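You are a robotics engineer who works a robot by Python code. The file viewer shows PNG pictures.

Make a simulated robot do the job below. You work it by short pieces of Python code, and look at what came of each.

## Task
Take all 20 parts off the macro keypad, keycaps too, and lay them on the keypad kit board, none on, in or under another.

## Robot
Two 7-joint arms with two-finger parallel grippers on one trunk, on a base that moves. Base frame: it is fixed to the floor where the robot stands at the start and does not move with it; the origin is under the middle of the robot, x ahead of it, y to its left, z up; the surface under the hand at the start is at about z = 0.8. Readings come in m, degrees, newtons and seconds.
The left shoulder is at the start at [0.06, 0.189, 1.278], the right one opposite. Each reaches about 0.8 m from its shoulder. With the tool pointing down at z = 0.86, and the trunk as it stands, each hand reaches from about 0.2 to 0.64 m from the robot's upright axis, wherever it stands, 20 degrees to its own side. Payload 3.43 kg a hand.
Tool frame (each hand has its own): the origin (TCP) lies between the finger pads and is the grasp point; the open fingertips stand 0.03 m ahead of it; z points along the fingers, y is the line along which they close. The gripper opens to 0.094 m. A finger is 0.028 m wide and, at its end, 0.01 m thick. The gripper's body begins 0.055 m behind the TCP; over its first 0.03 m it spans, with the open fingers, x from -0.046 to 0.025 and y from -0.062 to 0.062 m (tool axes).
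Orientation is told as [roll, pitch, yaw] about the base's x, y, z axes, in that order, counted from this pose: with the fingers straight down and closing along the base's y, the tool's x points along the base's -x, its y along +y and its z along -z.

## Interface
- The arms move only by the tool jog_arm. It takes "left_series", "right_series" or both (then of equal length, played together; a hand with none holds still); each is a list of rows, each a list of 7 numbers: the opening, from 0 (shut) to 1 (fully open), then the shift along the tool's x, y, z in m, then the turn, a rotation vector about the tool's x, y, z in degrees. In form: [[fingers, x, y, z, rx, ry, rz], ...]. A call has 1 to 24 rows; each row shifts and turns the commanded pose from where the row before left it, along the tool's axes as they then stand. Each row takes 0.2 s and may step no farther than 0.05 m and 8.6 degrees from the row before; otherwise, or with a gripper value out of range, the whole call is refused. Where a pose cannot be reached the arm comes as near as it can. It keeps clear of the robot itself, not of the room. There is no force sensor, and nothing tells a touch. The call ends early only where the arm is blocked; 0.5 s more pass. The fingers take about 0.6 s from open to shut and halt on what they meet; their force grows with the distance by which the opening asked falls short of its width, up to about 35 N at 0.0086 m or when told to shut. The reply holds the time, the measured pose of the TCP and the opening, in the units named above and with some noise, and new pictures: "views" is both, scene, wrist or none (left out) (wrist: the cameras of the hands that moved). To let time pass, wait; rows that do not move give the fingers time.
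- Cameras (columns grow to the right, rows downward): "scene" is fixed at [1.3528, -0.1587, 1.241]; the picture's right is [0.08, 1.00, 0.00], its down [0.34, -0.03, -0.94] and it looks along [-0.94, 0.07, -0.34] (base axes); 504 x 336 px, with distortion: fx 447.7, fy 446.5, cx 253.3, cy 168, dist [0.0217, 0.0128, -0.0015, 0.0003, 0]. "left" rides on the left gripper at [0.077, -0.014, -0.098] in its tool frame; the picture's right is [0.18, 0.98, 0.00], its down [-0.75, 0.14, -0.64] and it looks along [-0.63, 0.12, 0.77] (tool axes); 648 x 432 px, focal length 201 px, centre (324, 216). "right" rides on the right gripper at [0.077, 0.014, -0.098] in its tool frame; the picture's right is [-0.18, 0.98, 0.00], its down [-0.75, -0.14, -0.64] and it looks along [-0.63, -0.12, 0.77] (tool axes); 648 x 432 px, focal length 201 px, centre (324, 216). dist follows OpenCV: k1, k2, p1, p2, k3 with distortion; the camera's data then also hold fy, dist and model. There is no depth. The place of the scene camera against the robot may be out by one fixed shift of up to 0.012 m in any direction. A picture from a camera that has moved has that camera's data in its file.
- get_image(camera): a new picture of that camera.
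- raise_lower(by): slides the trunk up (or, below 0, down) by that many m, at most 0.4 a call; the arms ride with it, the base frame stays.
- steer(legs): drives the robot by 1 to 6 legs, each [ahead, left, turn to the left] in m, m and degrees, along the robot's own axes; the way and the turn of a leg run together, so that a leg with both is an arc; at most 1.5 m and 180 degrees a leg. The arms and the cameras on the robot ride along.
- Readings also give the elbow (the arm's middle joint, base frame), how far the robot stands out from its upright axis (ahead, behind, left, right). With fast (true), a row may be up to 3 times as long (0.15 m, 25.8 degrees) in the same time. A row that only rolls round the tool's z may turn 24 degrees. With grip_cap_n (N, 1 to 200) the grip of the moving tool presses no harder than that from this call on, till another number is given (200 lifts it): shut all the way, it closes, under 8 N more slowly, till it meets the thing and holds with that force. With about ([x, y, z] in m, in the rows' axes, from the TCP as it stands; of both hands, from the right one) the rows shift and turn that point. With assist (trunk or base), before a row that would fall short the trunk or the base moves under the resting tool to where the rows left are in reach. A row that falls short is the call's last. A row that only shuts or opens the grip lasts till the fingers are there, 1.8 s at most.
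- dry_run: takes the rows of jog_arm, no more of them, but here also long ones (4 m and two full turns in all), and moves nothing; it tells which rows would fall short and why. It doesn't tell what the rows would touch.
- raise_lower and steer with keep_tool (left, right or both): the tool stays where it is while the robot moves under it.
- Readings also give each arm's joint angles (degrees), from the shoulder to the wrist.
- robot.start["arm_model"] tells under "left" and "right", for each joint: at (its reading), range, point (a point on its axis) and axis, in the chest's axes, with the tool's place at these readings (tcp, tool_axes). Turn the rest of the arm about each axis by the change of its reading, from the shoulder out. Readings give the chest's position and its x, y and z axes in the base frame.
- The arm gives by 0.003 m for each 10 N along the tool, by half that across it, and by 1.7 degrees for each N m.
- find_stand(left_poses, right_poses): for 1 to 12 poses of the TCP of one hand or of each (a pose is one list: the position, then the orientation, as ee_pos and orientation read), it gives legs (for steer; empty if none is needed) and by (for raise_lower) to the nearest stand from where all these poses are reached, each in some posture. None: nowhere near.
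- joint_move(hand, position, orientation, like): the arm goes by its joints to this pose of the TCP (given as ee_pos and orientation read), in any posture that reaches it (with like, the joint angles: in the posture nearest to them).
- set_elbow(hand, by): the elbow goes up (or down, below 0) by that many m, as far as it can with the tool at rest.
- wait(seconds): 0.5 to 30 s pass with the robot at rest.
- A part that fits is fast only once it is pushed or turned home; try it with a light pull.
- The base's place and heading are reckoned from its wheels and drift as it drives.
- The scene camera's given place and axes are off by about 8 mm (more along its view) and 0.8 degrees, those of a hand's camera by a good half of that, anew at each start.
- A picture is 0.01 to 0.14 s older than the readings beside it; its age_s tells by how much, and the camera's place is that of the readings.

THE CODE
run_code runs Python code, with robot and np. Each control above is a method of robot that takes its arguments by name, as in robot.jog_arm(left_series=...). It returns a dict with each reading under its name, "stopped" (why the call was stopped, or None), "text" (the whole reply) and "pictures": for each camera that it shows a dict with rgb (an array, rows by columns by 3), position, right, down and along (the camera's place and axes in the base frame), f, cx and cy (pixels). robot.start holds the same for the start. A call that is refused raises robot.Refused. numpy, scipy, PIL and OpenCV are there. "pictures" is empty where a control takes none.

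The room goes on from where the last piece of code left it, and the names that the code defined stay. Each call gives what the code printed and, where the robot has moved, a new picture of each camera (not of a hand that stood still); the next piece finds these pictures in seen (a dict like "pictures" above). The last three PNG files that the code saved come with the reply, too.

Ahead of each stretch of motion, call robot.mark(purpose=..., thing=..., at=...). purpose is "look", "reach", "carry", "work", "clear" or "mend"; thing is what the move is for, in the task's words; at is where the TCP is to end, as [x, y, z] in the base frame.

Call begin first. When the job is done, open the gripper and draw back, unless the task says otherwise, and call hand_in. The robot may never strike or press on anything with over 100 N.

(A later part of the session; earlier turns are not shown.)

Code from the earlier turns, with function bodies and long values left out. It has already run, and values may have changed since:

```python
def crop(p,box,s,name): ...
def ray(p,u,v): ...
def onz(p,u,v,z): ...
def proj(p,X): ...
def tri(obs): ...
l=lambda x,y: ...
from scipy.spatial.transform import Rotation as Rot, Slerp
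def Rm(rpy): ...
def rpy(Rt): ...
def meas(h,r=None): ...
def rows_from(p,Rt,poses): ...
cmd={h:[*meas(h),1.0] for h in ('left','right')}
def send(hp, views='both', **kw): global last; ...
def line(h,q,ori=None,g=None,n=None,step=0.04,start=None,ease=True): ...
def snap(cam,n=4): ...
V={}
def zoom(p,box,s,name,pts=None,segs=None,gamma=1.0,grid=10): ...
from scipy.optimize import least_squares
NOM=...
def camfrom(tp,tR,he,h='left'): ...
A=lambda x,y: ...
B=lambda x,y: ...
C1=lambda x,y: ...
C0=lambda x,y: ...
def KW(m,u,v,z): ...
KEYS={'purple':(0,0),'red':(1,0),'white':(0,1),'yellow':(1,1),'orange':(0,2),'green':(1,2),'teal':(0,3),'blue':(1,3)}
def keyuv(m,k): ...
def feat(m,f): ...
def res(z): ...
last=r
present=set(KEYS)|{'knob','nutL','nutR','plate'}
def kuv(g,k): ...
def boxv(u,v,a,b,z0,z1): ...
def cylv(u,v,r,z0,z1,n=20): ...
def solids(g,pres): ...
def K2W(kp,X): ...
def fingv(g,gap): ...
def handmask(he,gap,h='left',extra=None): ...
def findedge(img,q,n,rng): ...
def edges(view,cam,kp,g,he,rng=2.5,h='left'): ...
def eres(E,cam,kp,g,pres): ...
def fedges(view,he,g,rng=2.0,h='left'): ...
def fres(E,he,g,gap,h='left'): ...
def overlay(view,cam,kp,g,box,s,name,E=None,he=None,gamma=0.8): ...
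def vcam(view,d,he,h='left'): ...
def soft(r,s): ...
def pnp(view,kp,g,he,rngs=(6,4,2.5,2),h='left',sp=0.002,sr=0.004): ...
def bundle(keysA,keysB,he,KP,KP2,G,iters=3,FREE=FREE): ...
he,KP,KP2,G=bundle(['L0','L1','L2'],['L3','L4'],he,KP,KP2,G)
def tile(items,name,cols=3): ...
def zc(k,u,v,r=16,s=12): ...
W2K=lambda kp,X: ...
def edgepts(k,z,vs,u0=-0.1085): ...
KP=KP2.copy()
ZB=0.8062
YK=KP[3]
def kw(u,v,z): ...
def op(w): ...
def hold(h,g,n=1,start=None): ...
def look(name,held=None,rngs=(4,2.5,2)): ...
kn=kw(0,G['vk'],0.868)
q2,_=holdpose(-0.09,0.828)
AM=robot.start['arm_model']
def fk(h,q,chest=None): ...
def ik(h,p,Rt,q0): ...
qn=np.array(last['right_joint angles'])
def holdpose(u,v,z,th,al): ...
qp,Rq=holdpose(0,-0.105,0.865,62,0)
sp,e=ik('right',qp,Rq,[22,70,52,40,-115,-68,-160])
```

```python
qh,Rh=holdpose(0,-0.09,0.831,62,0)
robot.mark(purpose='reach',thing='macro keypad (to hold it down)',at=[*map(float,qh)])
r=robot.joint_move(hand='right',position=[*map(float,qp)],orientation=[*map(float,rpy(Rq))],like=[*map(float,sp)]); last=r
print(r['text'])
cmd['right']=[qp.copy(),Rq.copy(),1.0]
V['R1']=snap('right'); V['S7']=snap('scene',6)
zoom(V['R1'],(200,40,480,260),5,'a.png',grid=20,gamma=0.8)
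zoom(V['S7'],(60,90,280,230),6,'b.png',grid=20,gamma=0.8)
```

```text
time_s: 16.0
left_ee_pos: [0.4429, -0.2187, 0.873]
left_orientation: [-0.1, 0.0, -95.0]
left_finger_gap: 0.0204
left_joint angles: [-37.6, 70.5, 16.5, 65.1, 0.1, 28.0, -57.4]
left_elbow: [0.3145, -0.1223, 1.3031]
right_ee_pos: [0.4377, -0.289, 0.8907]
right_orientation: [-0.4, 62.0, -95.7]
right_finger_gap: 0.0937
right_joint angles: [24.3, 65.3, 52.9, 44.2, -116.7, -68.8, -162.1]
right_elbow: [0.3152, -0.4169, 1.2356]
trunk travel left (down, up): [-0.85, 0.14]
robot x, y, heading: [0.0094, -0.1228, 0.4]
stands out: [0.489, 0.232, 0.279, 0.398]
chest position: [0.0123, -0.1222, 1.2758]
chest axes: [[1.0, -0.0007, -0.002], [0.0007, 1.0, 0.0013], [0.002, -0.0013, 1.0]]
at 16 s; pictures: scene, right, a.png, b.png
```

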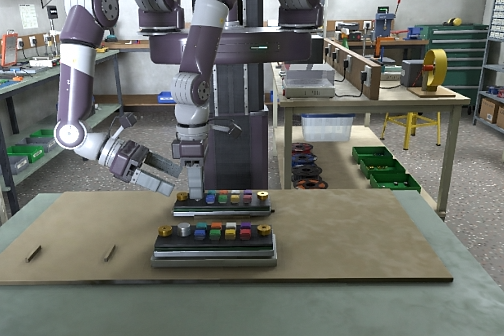

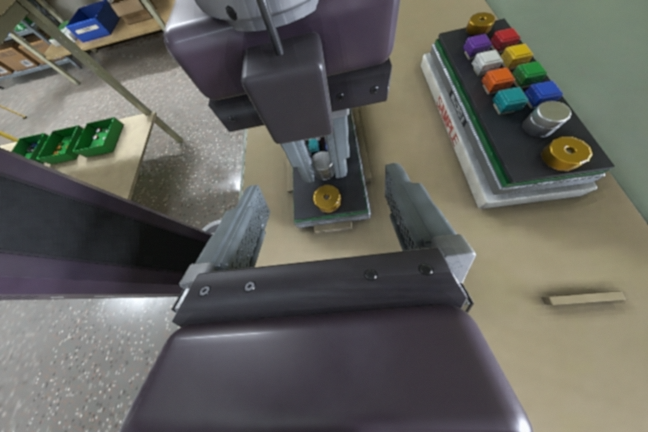

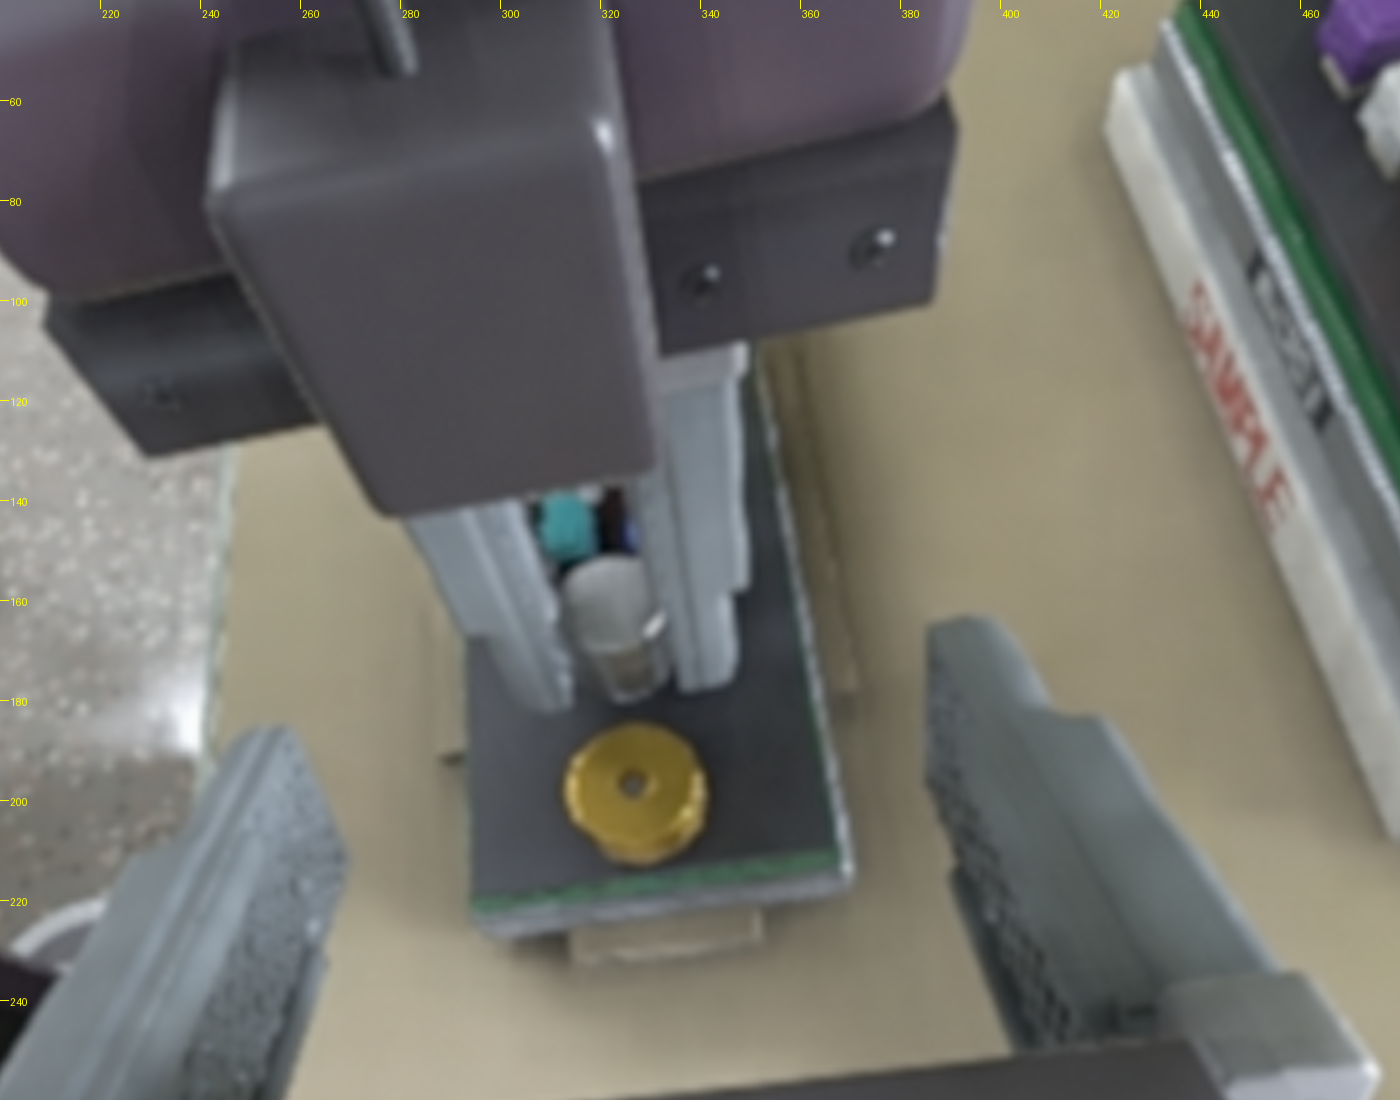

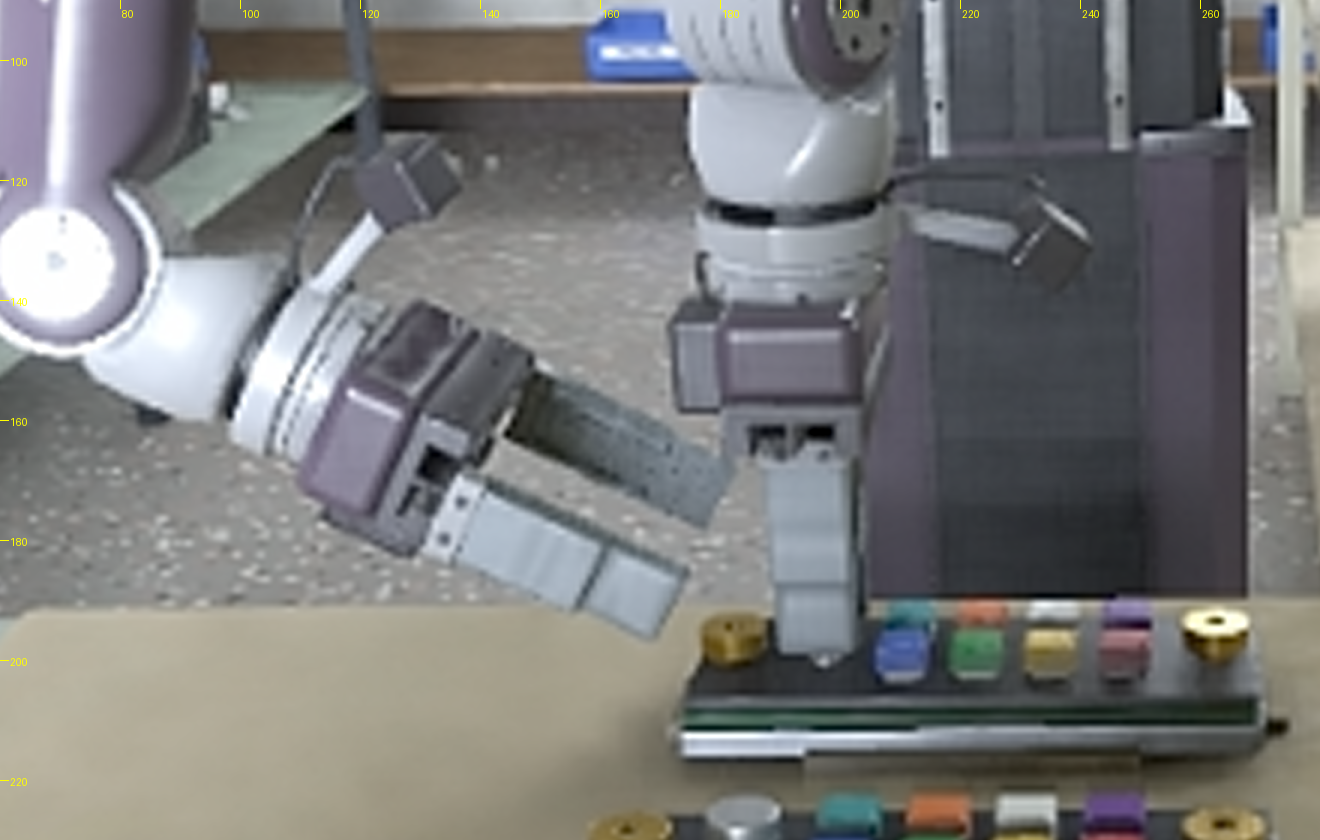

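```python
c=camfrom(*V['R1']['tcp'],np.zeros(6),'right'); tp,tR=V['R1']['tcp']
print('nut',proj(c,kw(0,-0.089,0.847)),'seen',(326.5,197.5))
for sy in (-1,1): print(sy,proj(c,np.array([tp+tR@np.array([sx*0.0137,sy*0.0476,0.03]) for sx in (1,-1)])))
print('seen', (258.3,185.8),(269.5,212),(385.5,165),(385.3,196))
v=look('K2')
tile([zoom(V[k],(160,180,280,220),10,None,gamma=0.7) for k in ('S5','S6','S7')],'a.png',1)
```

```text
nut [[327.0898 193.2422]] seen (326.5, 197.5)
-1 [[256.4057 180.4097]
 [269.8134 209.7029]]
1 [[390.9058 157.3185]
 [389.9533 191.4218]]
seen (258.3, 185.8) (269.5, 212) (385.5, 165) (385.3, 196)
K2 true-cmd mm [0.1 0.2 0.1] deg [ 0.05 -0.1   0.28] n 269 med 0.12
at 16 s; pictures: a.png
```

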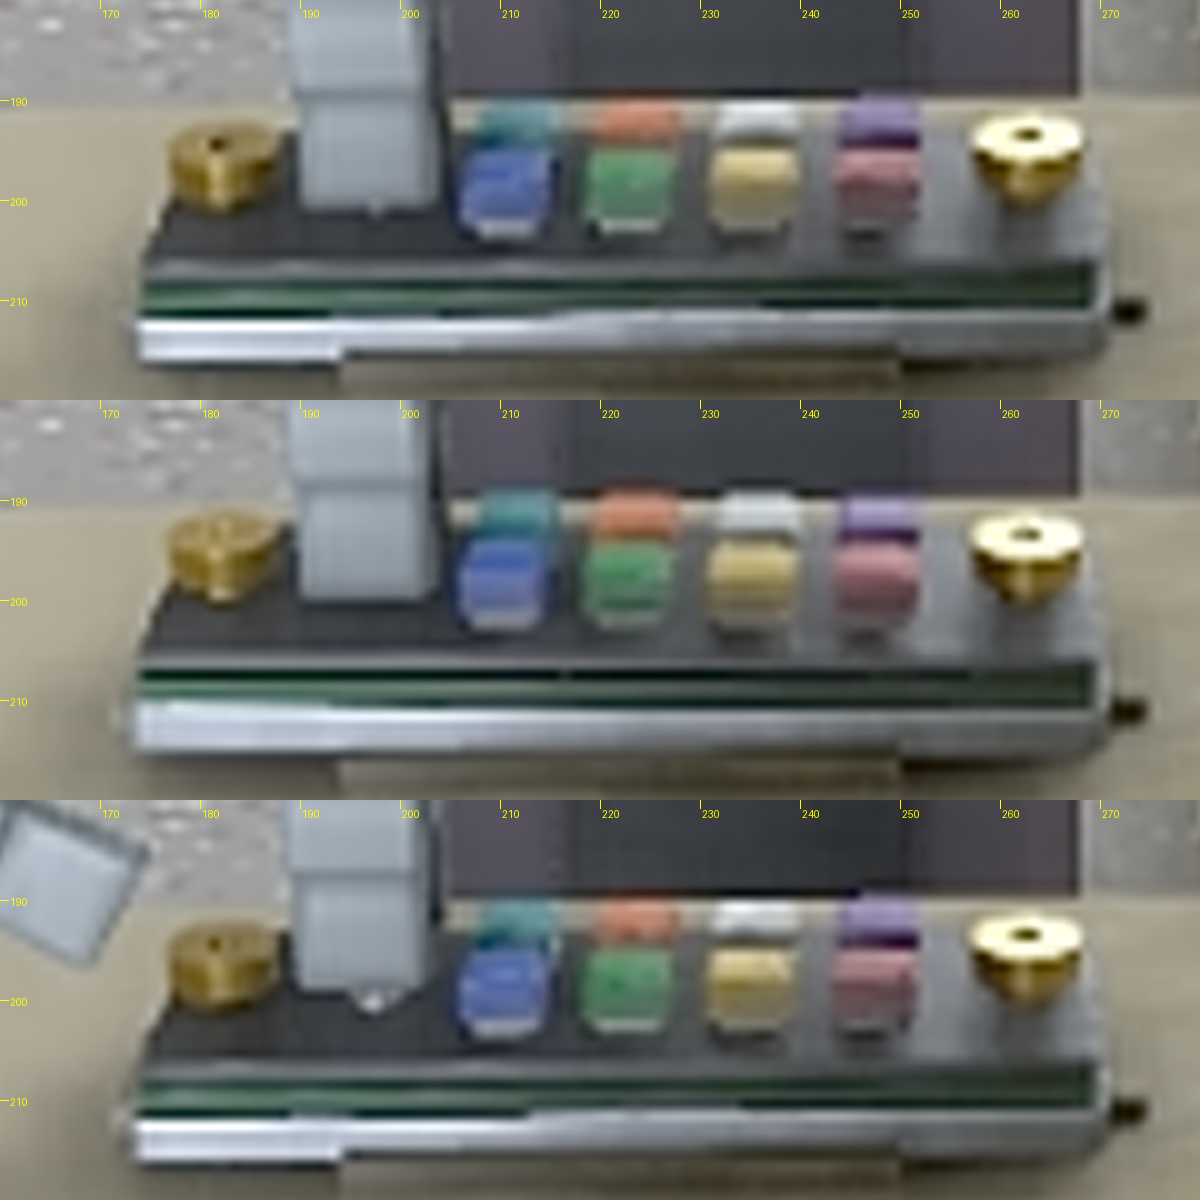

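```python
tile([overlay(V[k],vcam(V[k],V[k]['d'],he),KP,G,(290,150,360,240),10,None,None,he) for k in ('K1','K2')],'b.png',2)
```

```text
at 16 s; pictures: b.png
```

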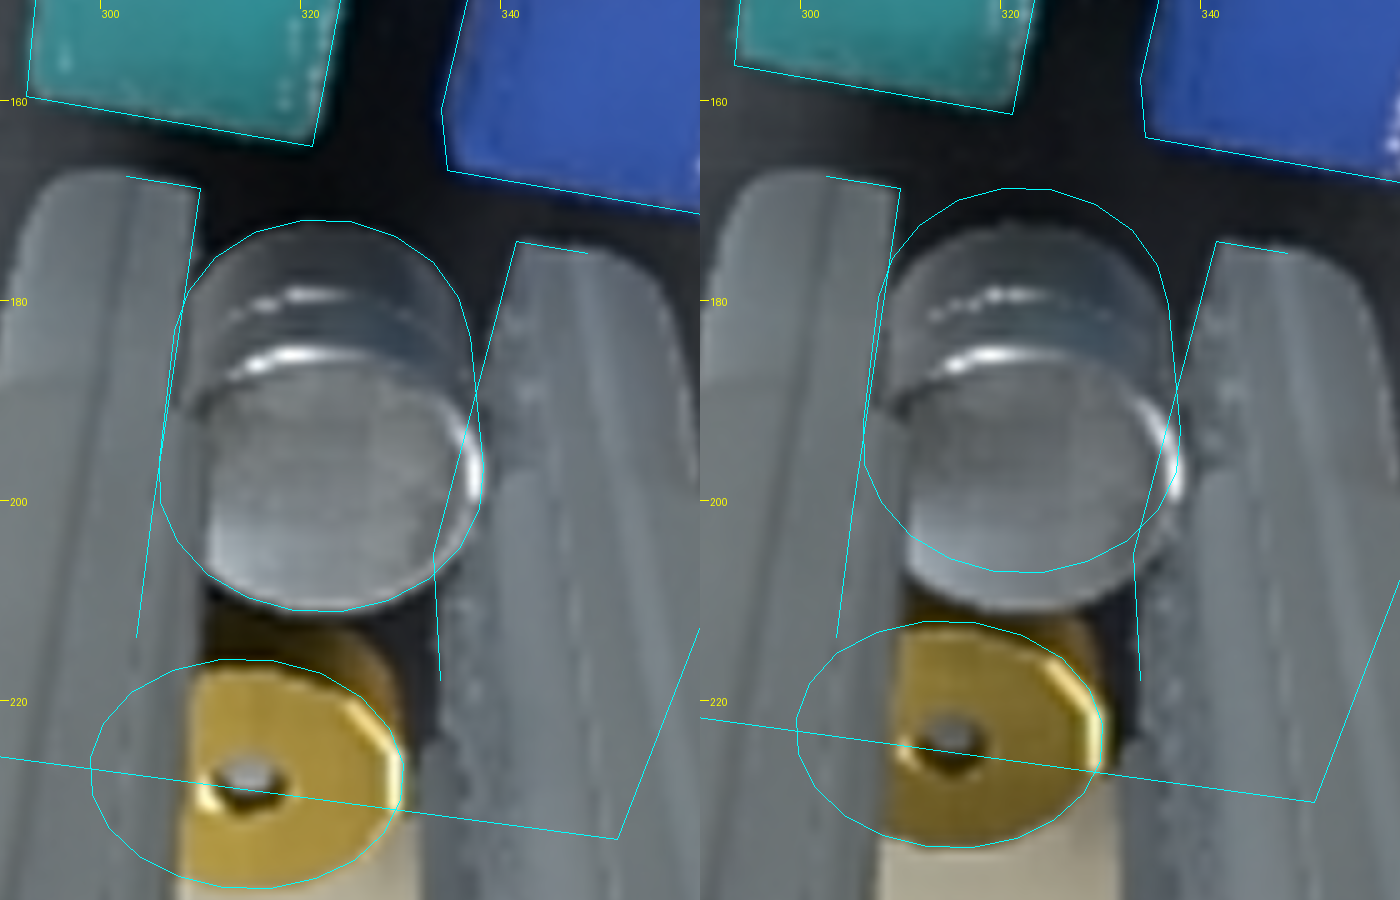

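```python
g=op(0.037)
path=line('right',holdpose(0,-0.092,0.851,62,0)[0],g=g,n=4)
path+=line('right',holdpose(0,-0.091,0.836,62,0)[0],start=path[-1],n=2,ease=False)
path+=line('right',holdpose(0,-0.091,0.8285,62,0)[0],start=path[-1],n=3,ease=False)
r=send({'right':path})
V['R2']=snap('right'); V['S8']=snap('scene',6)
robot.mark(purpose='work',thing='knob',at=[*map(float,kn+[0,0,0.035])])
r=send({'left':line('left',kn+[0,0,0.035],n=5)})
present.discard('knob')
v=look('K3',held=boxv(0,0,0.012,0.012,0.016,0.035)); V['S9']=snap('scene',6); V['R3']=snap('right')
tile([zoom(V[k],(150,160,280,220),10,None,gamma=0.7) for k in ('S8','S9')],'a.png',1)
tile([zoom(V[k],(270,120,390,240),6,None,gamma=0.7) for k in ('R2','R3')],'b.png',2)
```

```text
right t 18.0 pos [ 0.4385 -0.2736  0.8589] err mm [1.1 0.9 4.2] ori [0.1, 62.6, -95.2] gap 0.0361 stopped None
left t 19.5 pos [ 0.444  -0.2178  0.903 ] err mm [1.6 1.3 0. ] ori [-0.1, 0.0, -95.0] gap 0.0204 stopped None
K3 true-cmd mm [ 0.2  1.  -0.2] deg [-0.11 -0.14  0.27] n 223 med 0.15
at 19 s; pictures: scene, right, left, a.png, b.png
```

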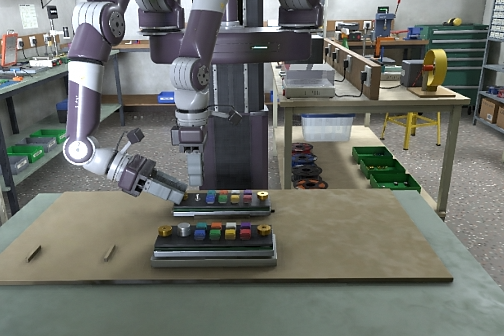

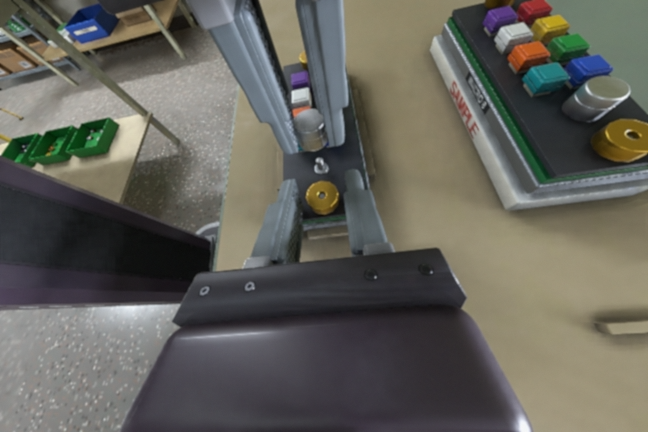

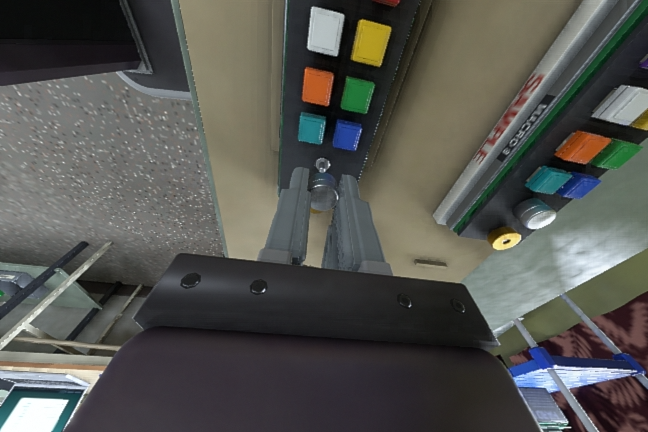

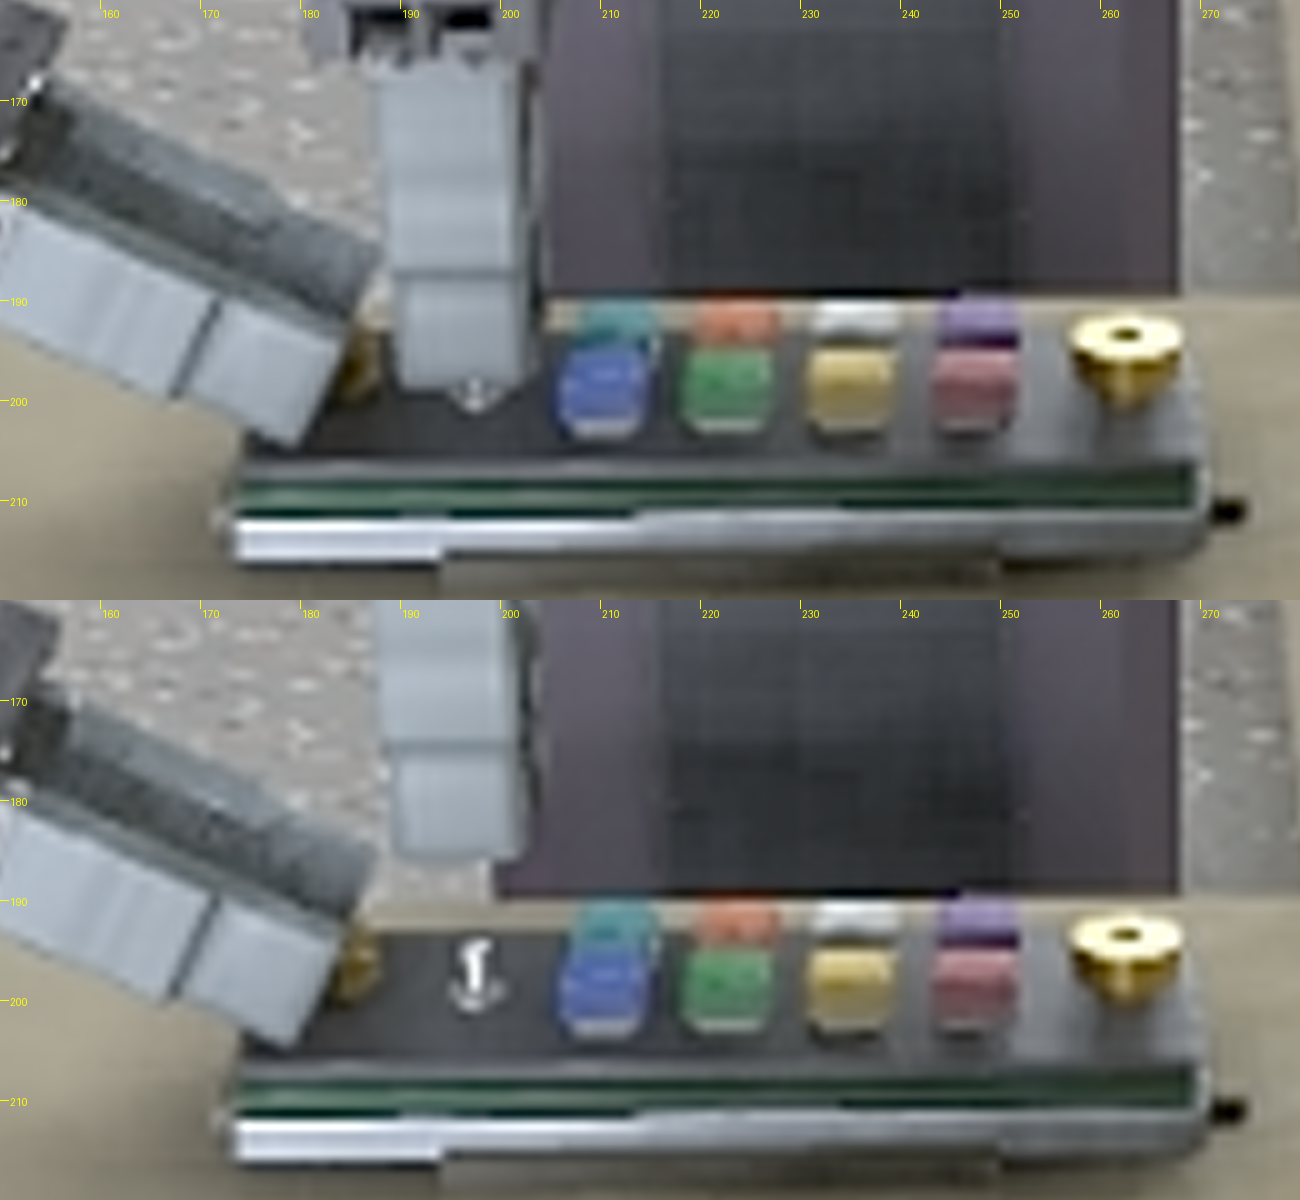

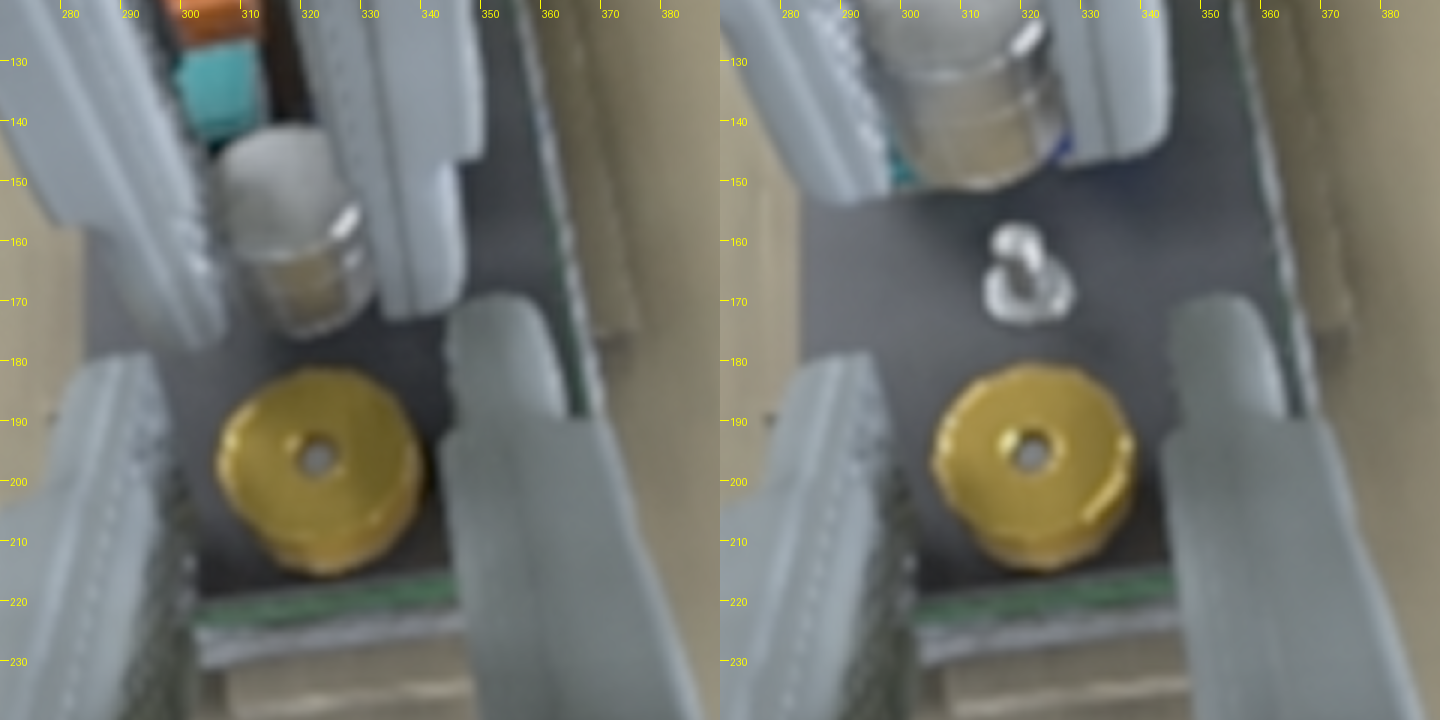

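```python
def flow(h,wps,rad=0.02,vmax=0.2,acc=0.35,v0=0.03,v1=0.012,start=None):
    p,Rt,g=start if start is not None else cmd[h]
    Ps=[np.array(p,float)];Rs=[Rt];gs=[g]
    for w in wps:
        Ps.append(np.array(w[0],float)); Rs.append(Rs[-1] if len(w)<2 or w[1] is None else Rm([0,0,w[1]]) if np.isscalar(w[1]) else w[1]); gs.append(gs[-1] if len(w)<3 or w[2] is None else w[2])
    Ps=np.array(Ps); Ls=np.maximum(np.linalg.norm(np.diff(Ps,axis=0),axis=1),1e-5); S=np.r_[0,np.cumsum(Ls)]
    s=np.linspace(0,S[-1],600); X=np.stack([np.interp(s,S,Ps[:,i]) for i in range(3)],1)
    for i in range(1,len(Ps)-1):
        a=min(rad,Ls[i-1]*0.5); b=min(rad,Ls[i]*0.5); m=(s>S[i]-a)&(s<S[i]+b); t=((s[m]-S[i]+a)/(a+b))[:,None]
        A_=Ps[i]-(Ps[i]-Ps[i-1])/Ls[i-1]*a; B_=Ps[i]+(Ps[i+1]-Ps[i])/Ls[i]*b
        X[m]=(1-t)**2*A_+2*t*(1-t)*Ps[i]+t*t*B_
    sl=Slerp(S,Rot.from_matrix(np.array(Rs))); RR=sl(s); ds=np.maximum(np.linalg.norm(np.diff(X,axis=0),axis=1),1e-7); da=np.degrees((RR[:-1].inv()*RR[1:]).magnitude())
    vl=np.minimum(vmax,40*ds/np.maximum(da,1e-9)); vl[0]=min(vl[0],v0); vl[-1]=min(vl[-1],v1)
    for i in range(1,len(vl)): vl[i]=min(vl[i],np.sqrt(vl[i-1]**2+2*acc*ds[i]))
    for i in range(len(vl)-2,-1,-1): vl[i]=min(vl[i],np.sqrt(vl[i+1]**2+2*acc*0.5*ds[i]))
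    T=np.r_[0,np.cumsum(ds/vl)]; n=max(1,int(np.ceil(T[-1]/0.2))); st=np.interp(np.arange(1,n+1)/n*T[-1],T,s); st[-1]=S[-1]
    return [(np.array([np.interp(x,s,X[:,i]) for i in range(3)]),sl(x).as_matrix(),float(np.interp(x,S,gs))) for x in st]
def mark(p,t,q): robot.mark(purpose=p,thing=t,at=[round(float(x),4) for x in q])
UP=lambda q,z:np.array([q[0],q[1],z])
q=kw(0.122,0.17,ZB+0.0345+0.0004)
path=flow('left',[(UP(q,0.895),),(q,)],rad=0.03); print(len(path))
print(robot.dry_run(left_series=rows_from(*cmd['left'][:2],path))['text'])
mark('carry','knob',q)
r=send({'left':path})
V['P0']=snap('left'); V['S10']=snap('scene',6)
tile([zoom(V['P0'],(270,140,390,240),6,None,gamma=0.7),zoom(V['S10'],(270,190,370,270),7,None,gamma=0.7)],'a.png',2)
```

```text
12
every row is in reach
left t 22.2 pos [ 0.5845 -0.0023  0.8431] err mm [0.4 3.2 2. ] ori [-0.1, 0.0, -95.0] gap 0.0204 stopped None
at 22 s; pictures: scene, left, a.png
```

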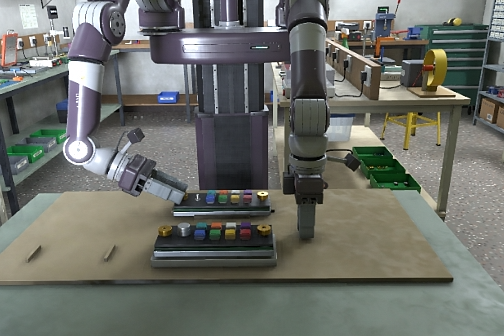

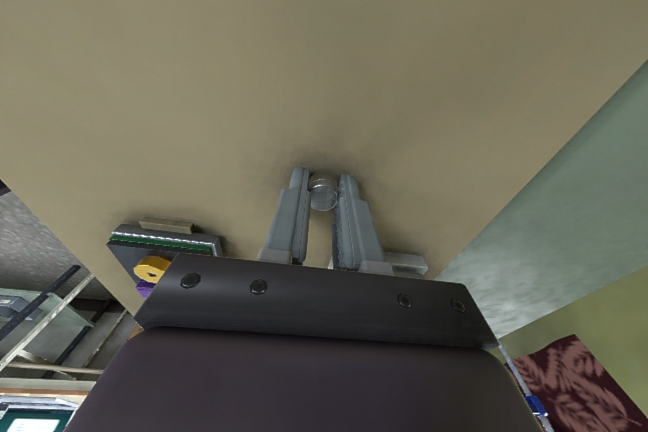

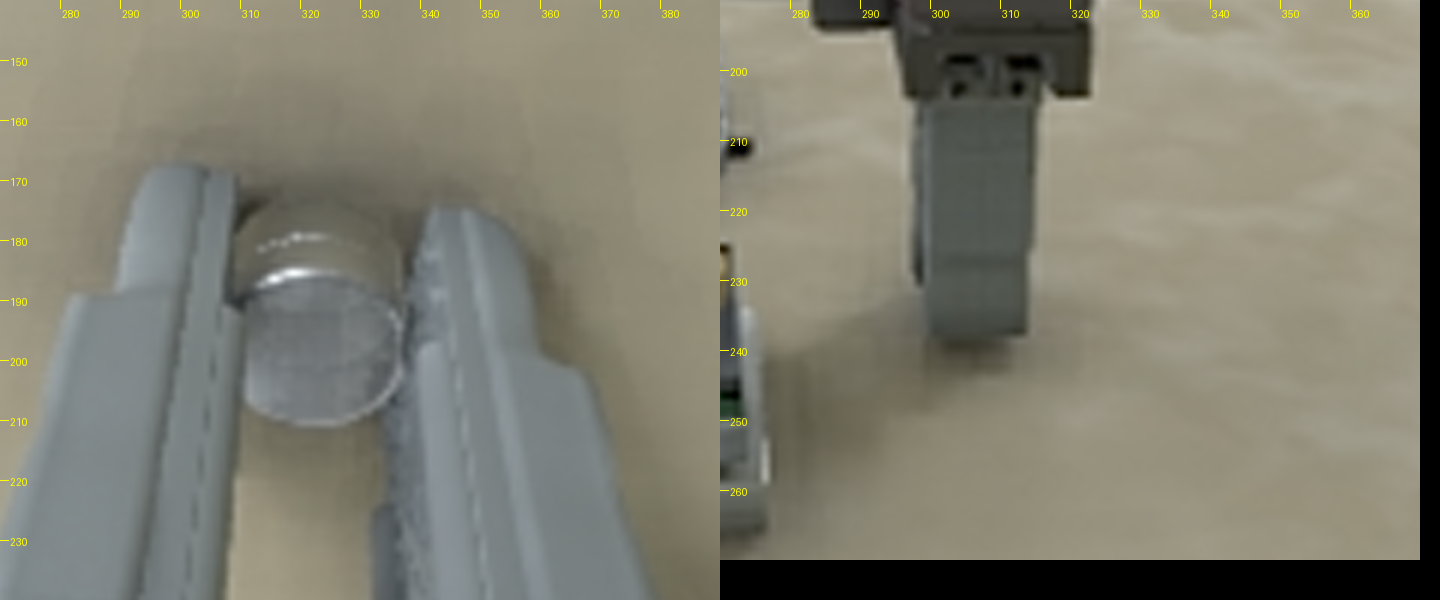

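```python
v=look('P0b',held=boxv(0,0,0.012,0.012,0.016,0.035))
def gpose(k,rel,off,z):
    Rt=Rm([0,0,YK+rel]); return kw(*kuv(G,k),z)-off*Rt[:,0],Rt
mark('clear','knob',UP(q,0.885))
r=send({'left':hold('left',op(0.032))})
V['P1']=snap('left')
gq,gR=gpose('blue',-45,0.010,0.8665)
mark('reach','blue keycap',gq)
path=flow('left',[(UP(q,0.893),),(UP(gq,0.893),gR,op(0.0295)),(UP(gq,0.879),)],rad=0.025); print(len(path))
r=send({'left':path})
v=look('B0')
tile([zoom(V[k],(290,150,360,230),8,None,gamma=0.7) for k in ('P0','P1')],'a.png',2)
overlay(v,vcam(v,v['d'],he),KP,G,(260,80,400,240),7,'b.png',None,he)
```

```text
Traceback (most recent call last):
  File "code11", line 109, in pnp
    d=least_squares(f,d,x_scale=1e-3).x
      ~~~~~~~~~~~~~^^^^^^^^^^^^^^^^^^
  File "code11", line 108, in <lambda>
    f=lambda d:np.r_[soft(eres(E,vcam(view,d,he,h),kp,g,view['pres']),0.2*rng)*0.6,d[:3]/sp,d[3:]/sr]
                          ~~~~^^^^^^^^^^^^^^^^^^^^^^^^^^^^^^^^^^^^^^^
  File "code11", line 75, in eres
    return ((proj(cam,K2W(kp,X))-np.array([e[4] for e in E]))*np.array([e[5] for e in E])).sum(1)
                      ~~~^^^^^^
  File "code11", line 22, in K2W
    return np.atleast_2d(X)@Rot.from_euler('z',kp[3],degrees=True).as_matrix().T+kp[:3]
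           ~~~~~~~~~~~~~~~~^~~~~~~~~~~~~~~~~~~~~~~~~~~~~~~~~~~~~~~~~~~~~~~~~~~~~
ValueError: matmul: Input operand 1 has a mismatch in its core dimension 0, with gufunc signature (n?,k),(k,m?)->(n?,m?) (size 3 is different from 0)
at 22 s; pictures: none, as the robot has not moved
```

```python
def gpose(k,rel,off,z):
    Rt=Rm([0,0,YK+rel]); return kw(*kuv(G,k),z)-off*Rt[:,0],Rt
mark('clear','knob',UP(q,0.885))
r=send({'left':hold('left',op(0.032))})
V['P1']=snap('left')
gq,gR=gpose('blue',-45,0.010,0.8665)
mark('reach','blue keycap',gq)
path=flow('left',[(UP(q,0.893),),(UP(gq,0.893),gR,op(0.0295)),(UP(gq,0.879),)],rad=0.025); print(len(path))
r=send({'left':path})
tile([zoom(V[k],(290,150,360,230),8,None,gamma=0.7) for k in ('P0','P1')],'a.png',2)
v=look('B0')
overlay(v,vcam(v,v['d'],he),KP,G,(260,80,400,240),7,'b.png',None,he)
```

```text
left t 22.8 pos [ 0.5838 -0.0033  0.8415] err mm [-0.3  2.2  0.4] ori [-0.1, 0.0, -95.0] gap 0.0319 stopped None
11
left t 25.3 pos [ 0.4635 -0.197   0.8786] err mm [-1.4  1.1 -0.4] ori [0.1, 0.3, -50.1] gap 0.029 stopped None
B0 true-cmd mm [-0.6  0.4  0.2] deg [ 0.52 -0.02  0.13] n 352 med 0.16
at 25 s; pictures: scene, left, a.png, b.png
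```

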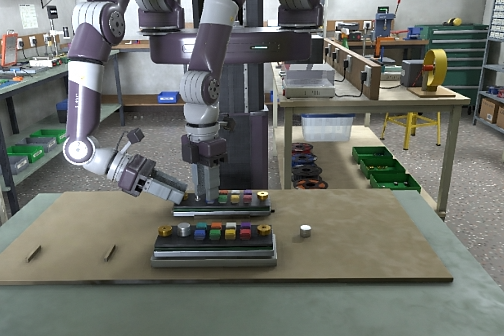

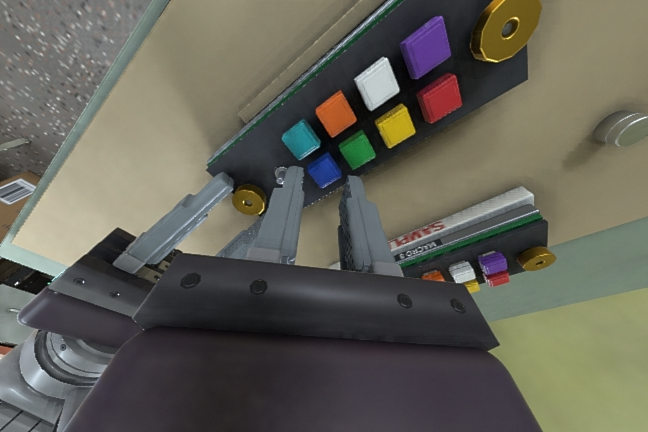

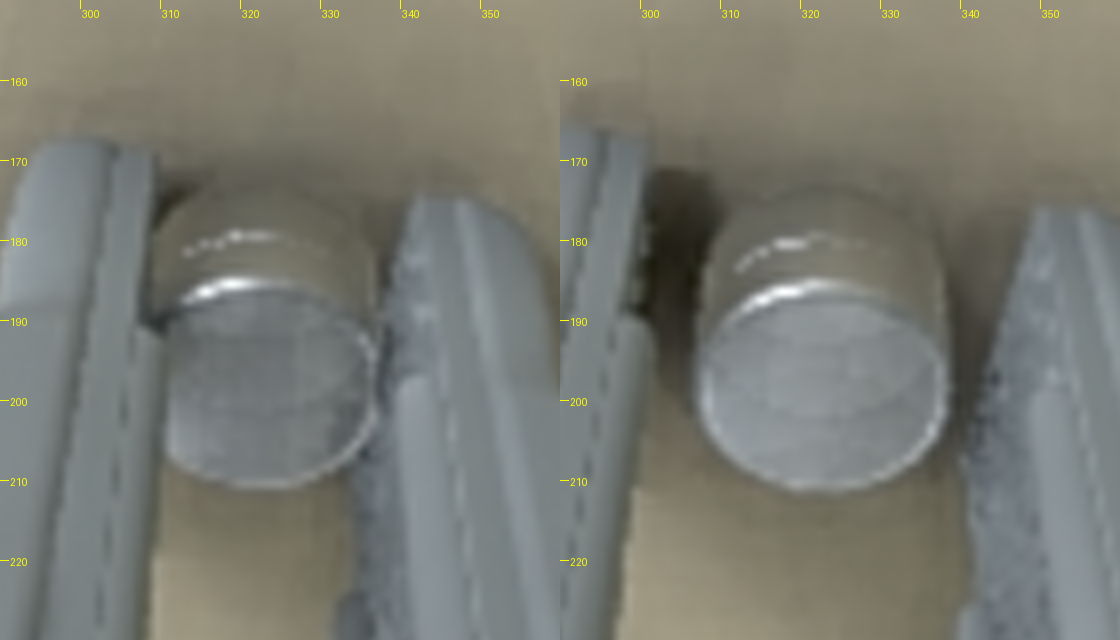

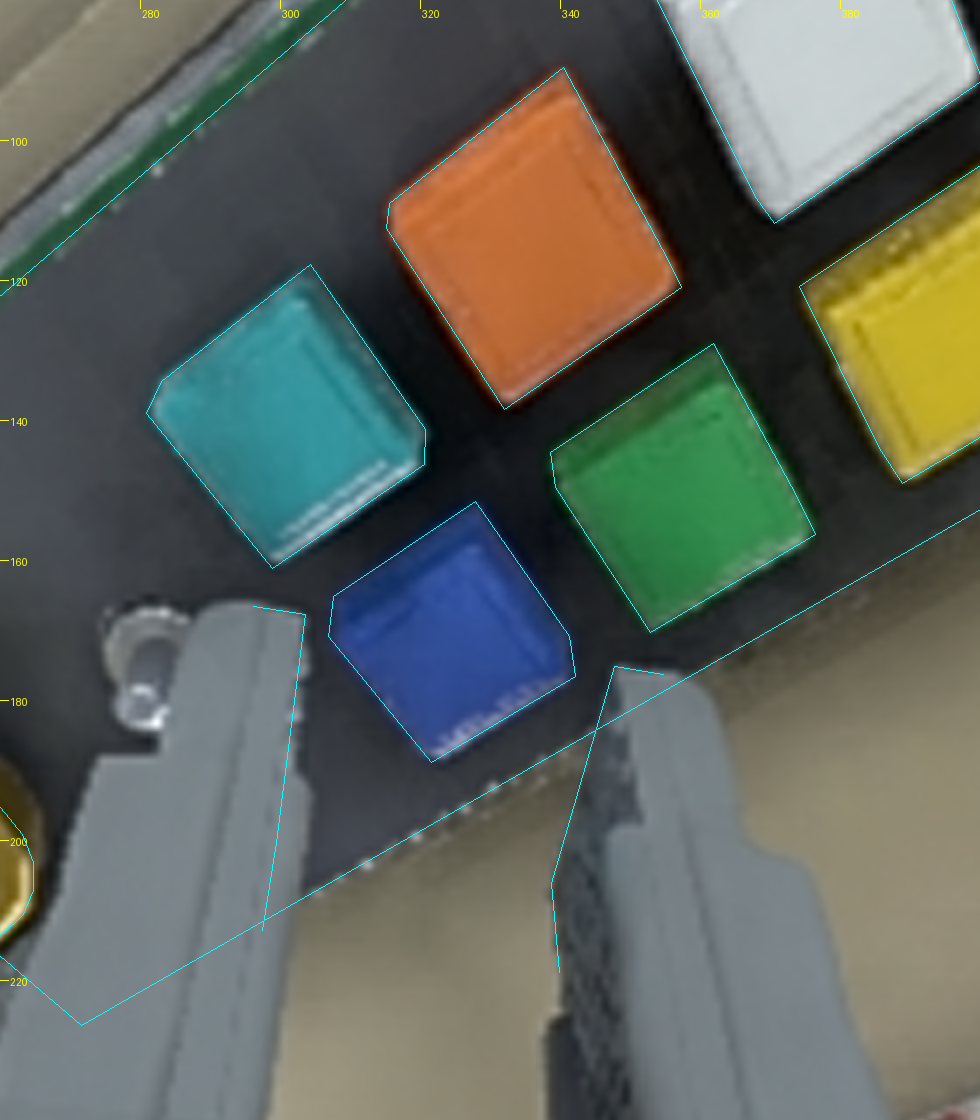

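```python
def tiperr(v): return v['d'][:3]+np.cross(v['d'][3:],[0,0,-0.03])
gq2=gq-tiperr(v); print(gq2-gq)
r=send({'left':flow('left',[(UP(gq2,0.875),),(gq2,)],rad=0.003,vmax=0.04)})
v=look('B1')
mark('work','blue keycap',UP(gq2,0.89))
r=send({'left':hold('left',0.0)})
V['B2']=snap('left')
r=send({'left':flow('left',[(UP(gq2,0.888),)],vmax=0.03,v0=0.015,v1=0.02)})
present.discard('blue')
capheld=lambda off:boxv(off,0,0.013,0.013,0.021,0.033)
v=look('B3',held=capheld(0.01)); V['R4']=snap('right'); V['S11']=snap('scene',6)
tile([zoom(V[k],(285,130,365,220),6,None,gamma=0.7) for k in ('B1','B2','B3')],'a.png',3)
tile([zoom(V['R4'],(280,90,380,190),7,None,gamma=0.7),zoom(V['S11'],(170,165,240,225),10,None,gamma=0.7)],'b.png',2)
```

```text
[ 0.0006 -0.0007 -0.0002]
left t 26.0 pos [ 0.4655 -0.1979  0.8682] err mm [-0.   0.9  1.9] ori [0.1, 0.6, -50.2] gap 0.029 stopped None
B1 true-cmd mm [-0.7  1.1  0.9] deg [0.56 0.13 0.08] n 368 med 0.14
left t 26.6 pos [ 0.4657 -0.1975  0.8683] err mm [0.2 1.3 2. ] ori [-0.3, 0.2, -50.2] gap 0.0245 stopped None
left t 27.8 pos [ 0.4652 -0.1987  0.8885] err mm [-0.3  0.1  0.5] ori [-0.2, 0.2, -50.2] gap 0.0245 stopped None
B3 true-cmd mm [-0.6  0.7  0.4] deg [0.22 0.09 0.13] n 296 med 0.12
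at 28 s; pictures: scene, left, a.png, b.png
```

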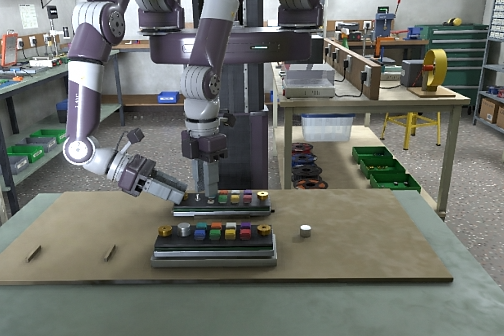

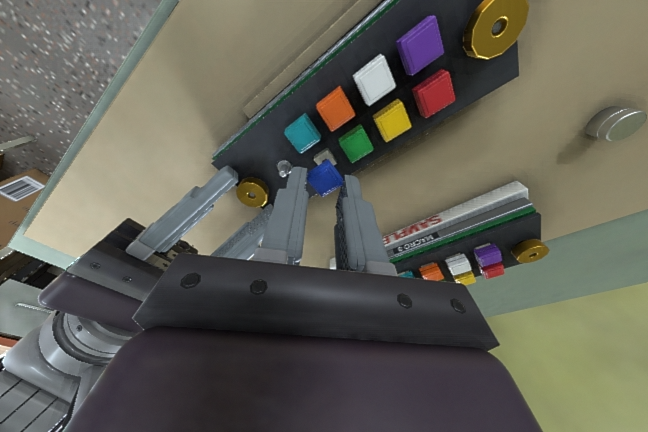

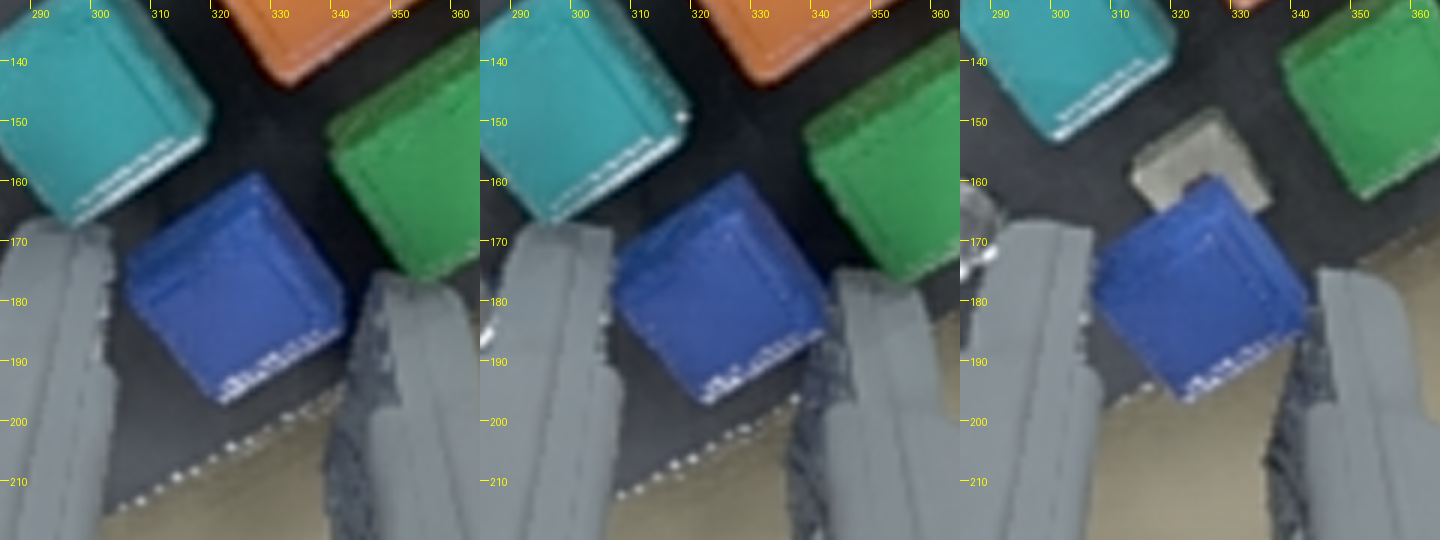

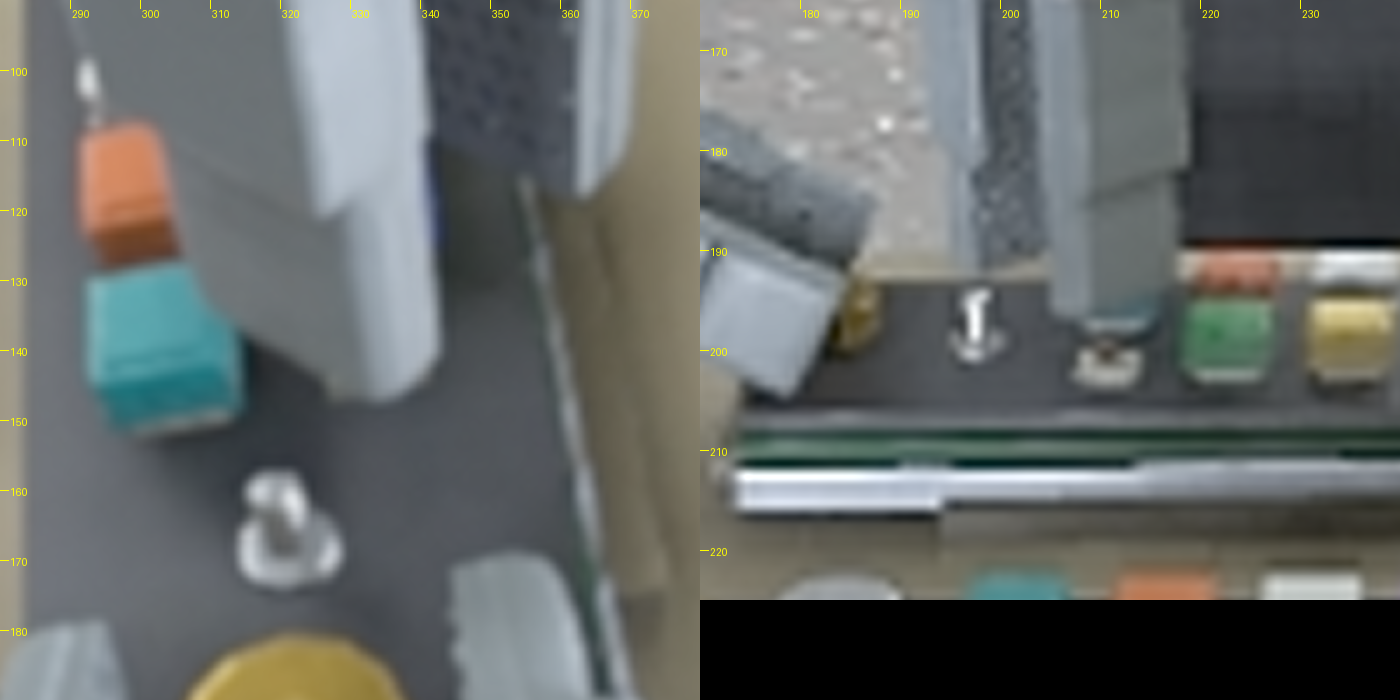

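```python
SPOT={}
for k,(i,j) in KEYS.items():
    SPOT[k]=(-0.07+0.048*i,0.31-0.05*j); SPOT['sw_'+k]=(0.026+0.048*i,0.31-0.05*j)
NAME=lambda k:(k[3:]+' key\'s switch') if k.startswith('sw_') else k+' keycap'
def place(k,off,drop,w,zc=0.888):
    Rt=cmd['left'][1]; q=kw(*SPOT[k],ZB+drop)-off*Rt[:,0]
    mark('carry',NAME(k),q)
    wp=[(UP(q,zc-0.008),),(q,)]
    if cmd['left'][0][2]<zc-0.002: wp=[(UP(cmd['left'][0],zc),)]+wp
    send({'left':flow('left',wp,rad=0.025)},views='none')
    a=snap('left',2)
    mark('clear',NAME(k),UP(q,0.87))
    send({'left':hold('left',op(w))},views='none')
    b=snap('left',2)
    return a,b
def approach(k,rel,off,zg,w,zh=0.879,zc=0.888):
    gq,gR=gpose(k[3:] if k.startswith('sw_') else k,rel,off,zg)
    mark('reach',NAME(k),gq)
    p=cmd['left'][0]
    send({'left':flow('left',[(UP(p,zc),),(UP(gq,zc+0.002),gR,op(w)),(UP(gq,zh),)],rad=0.025)})
    return gq
a,b=place('blue',0.010,0.0323,0.031)
gq=approach('teal',-90,0.0,0.8672,0.0235)
v=look('T0')
tile([zoom(x,(290,145,360,215),8,None,gamma=0.7) for x in (a,b)],'a.png',2)
overlay(v,vcam(v,v['d'],he),KP,G,(280,110,400,220),10,'b.png',None,he,gamma=0.7)
V['R5']=snap('right'); V['S12']=snap('scene',6)
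tile([zoom(V['R5'],(280,100,380,190),7,None,gamma=0.7),zoom(V['S12'],(170,165,240,225),10,None,gamma=0.7)],'c.png',2)
```

```text
left t 30.6 pos [ 0.445  -0.0093  0.8411] err mm [-1.2  0.9  2.6] ori [0.0, 0.3, -50.3] gap 0.0245 stopped None
left t 31.3 pos [ 0.4465 -0.0086  0.8396] err mm [0.3 1.6 1.1] ori [0.0, 0.3, -50.3] gap 0.0302 stopped None
left t 34.0 pos [ 0.4312 -0.1874  0.8804] err mm [-0.4  0.6  1.4] ori [-0.3, 0.3, -95.0] gap 0.0227 stopped None
T0 true-cmd mm [-0.5  0.3  0.4] deg [ 0.1  -0.02  0.25] n 269 med 0.15
at 34 s; pictures: scene, left, a.png, b.png, c.png
```

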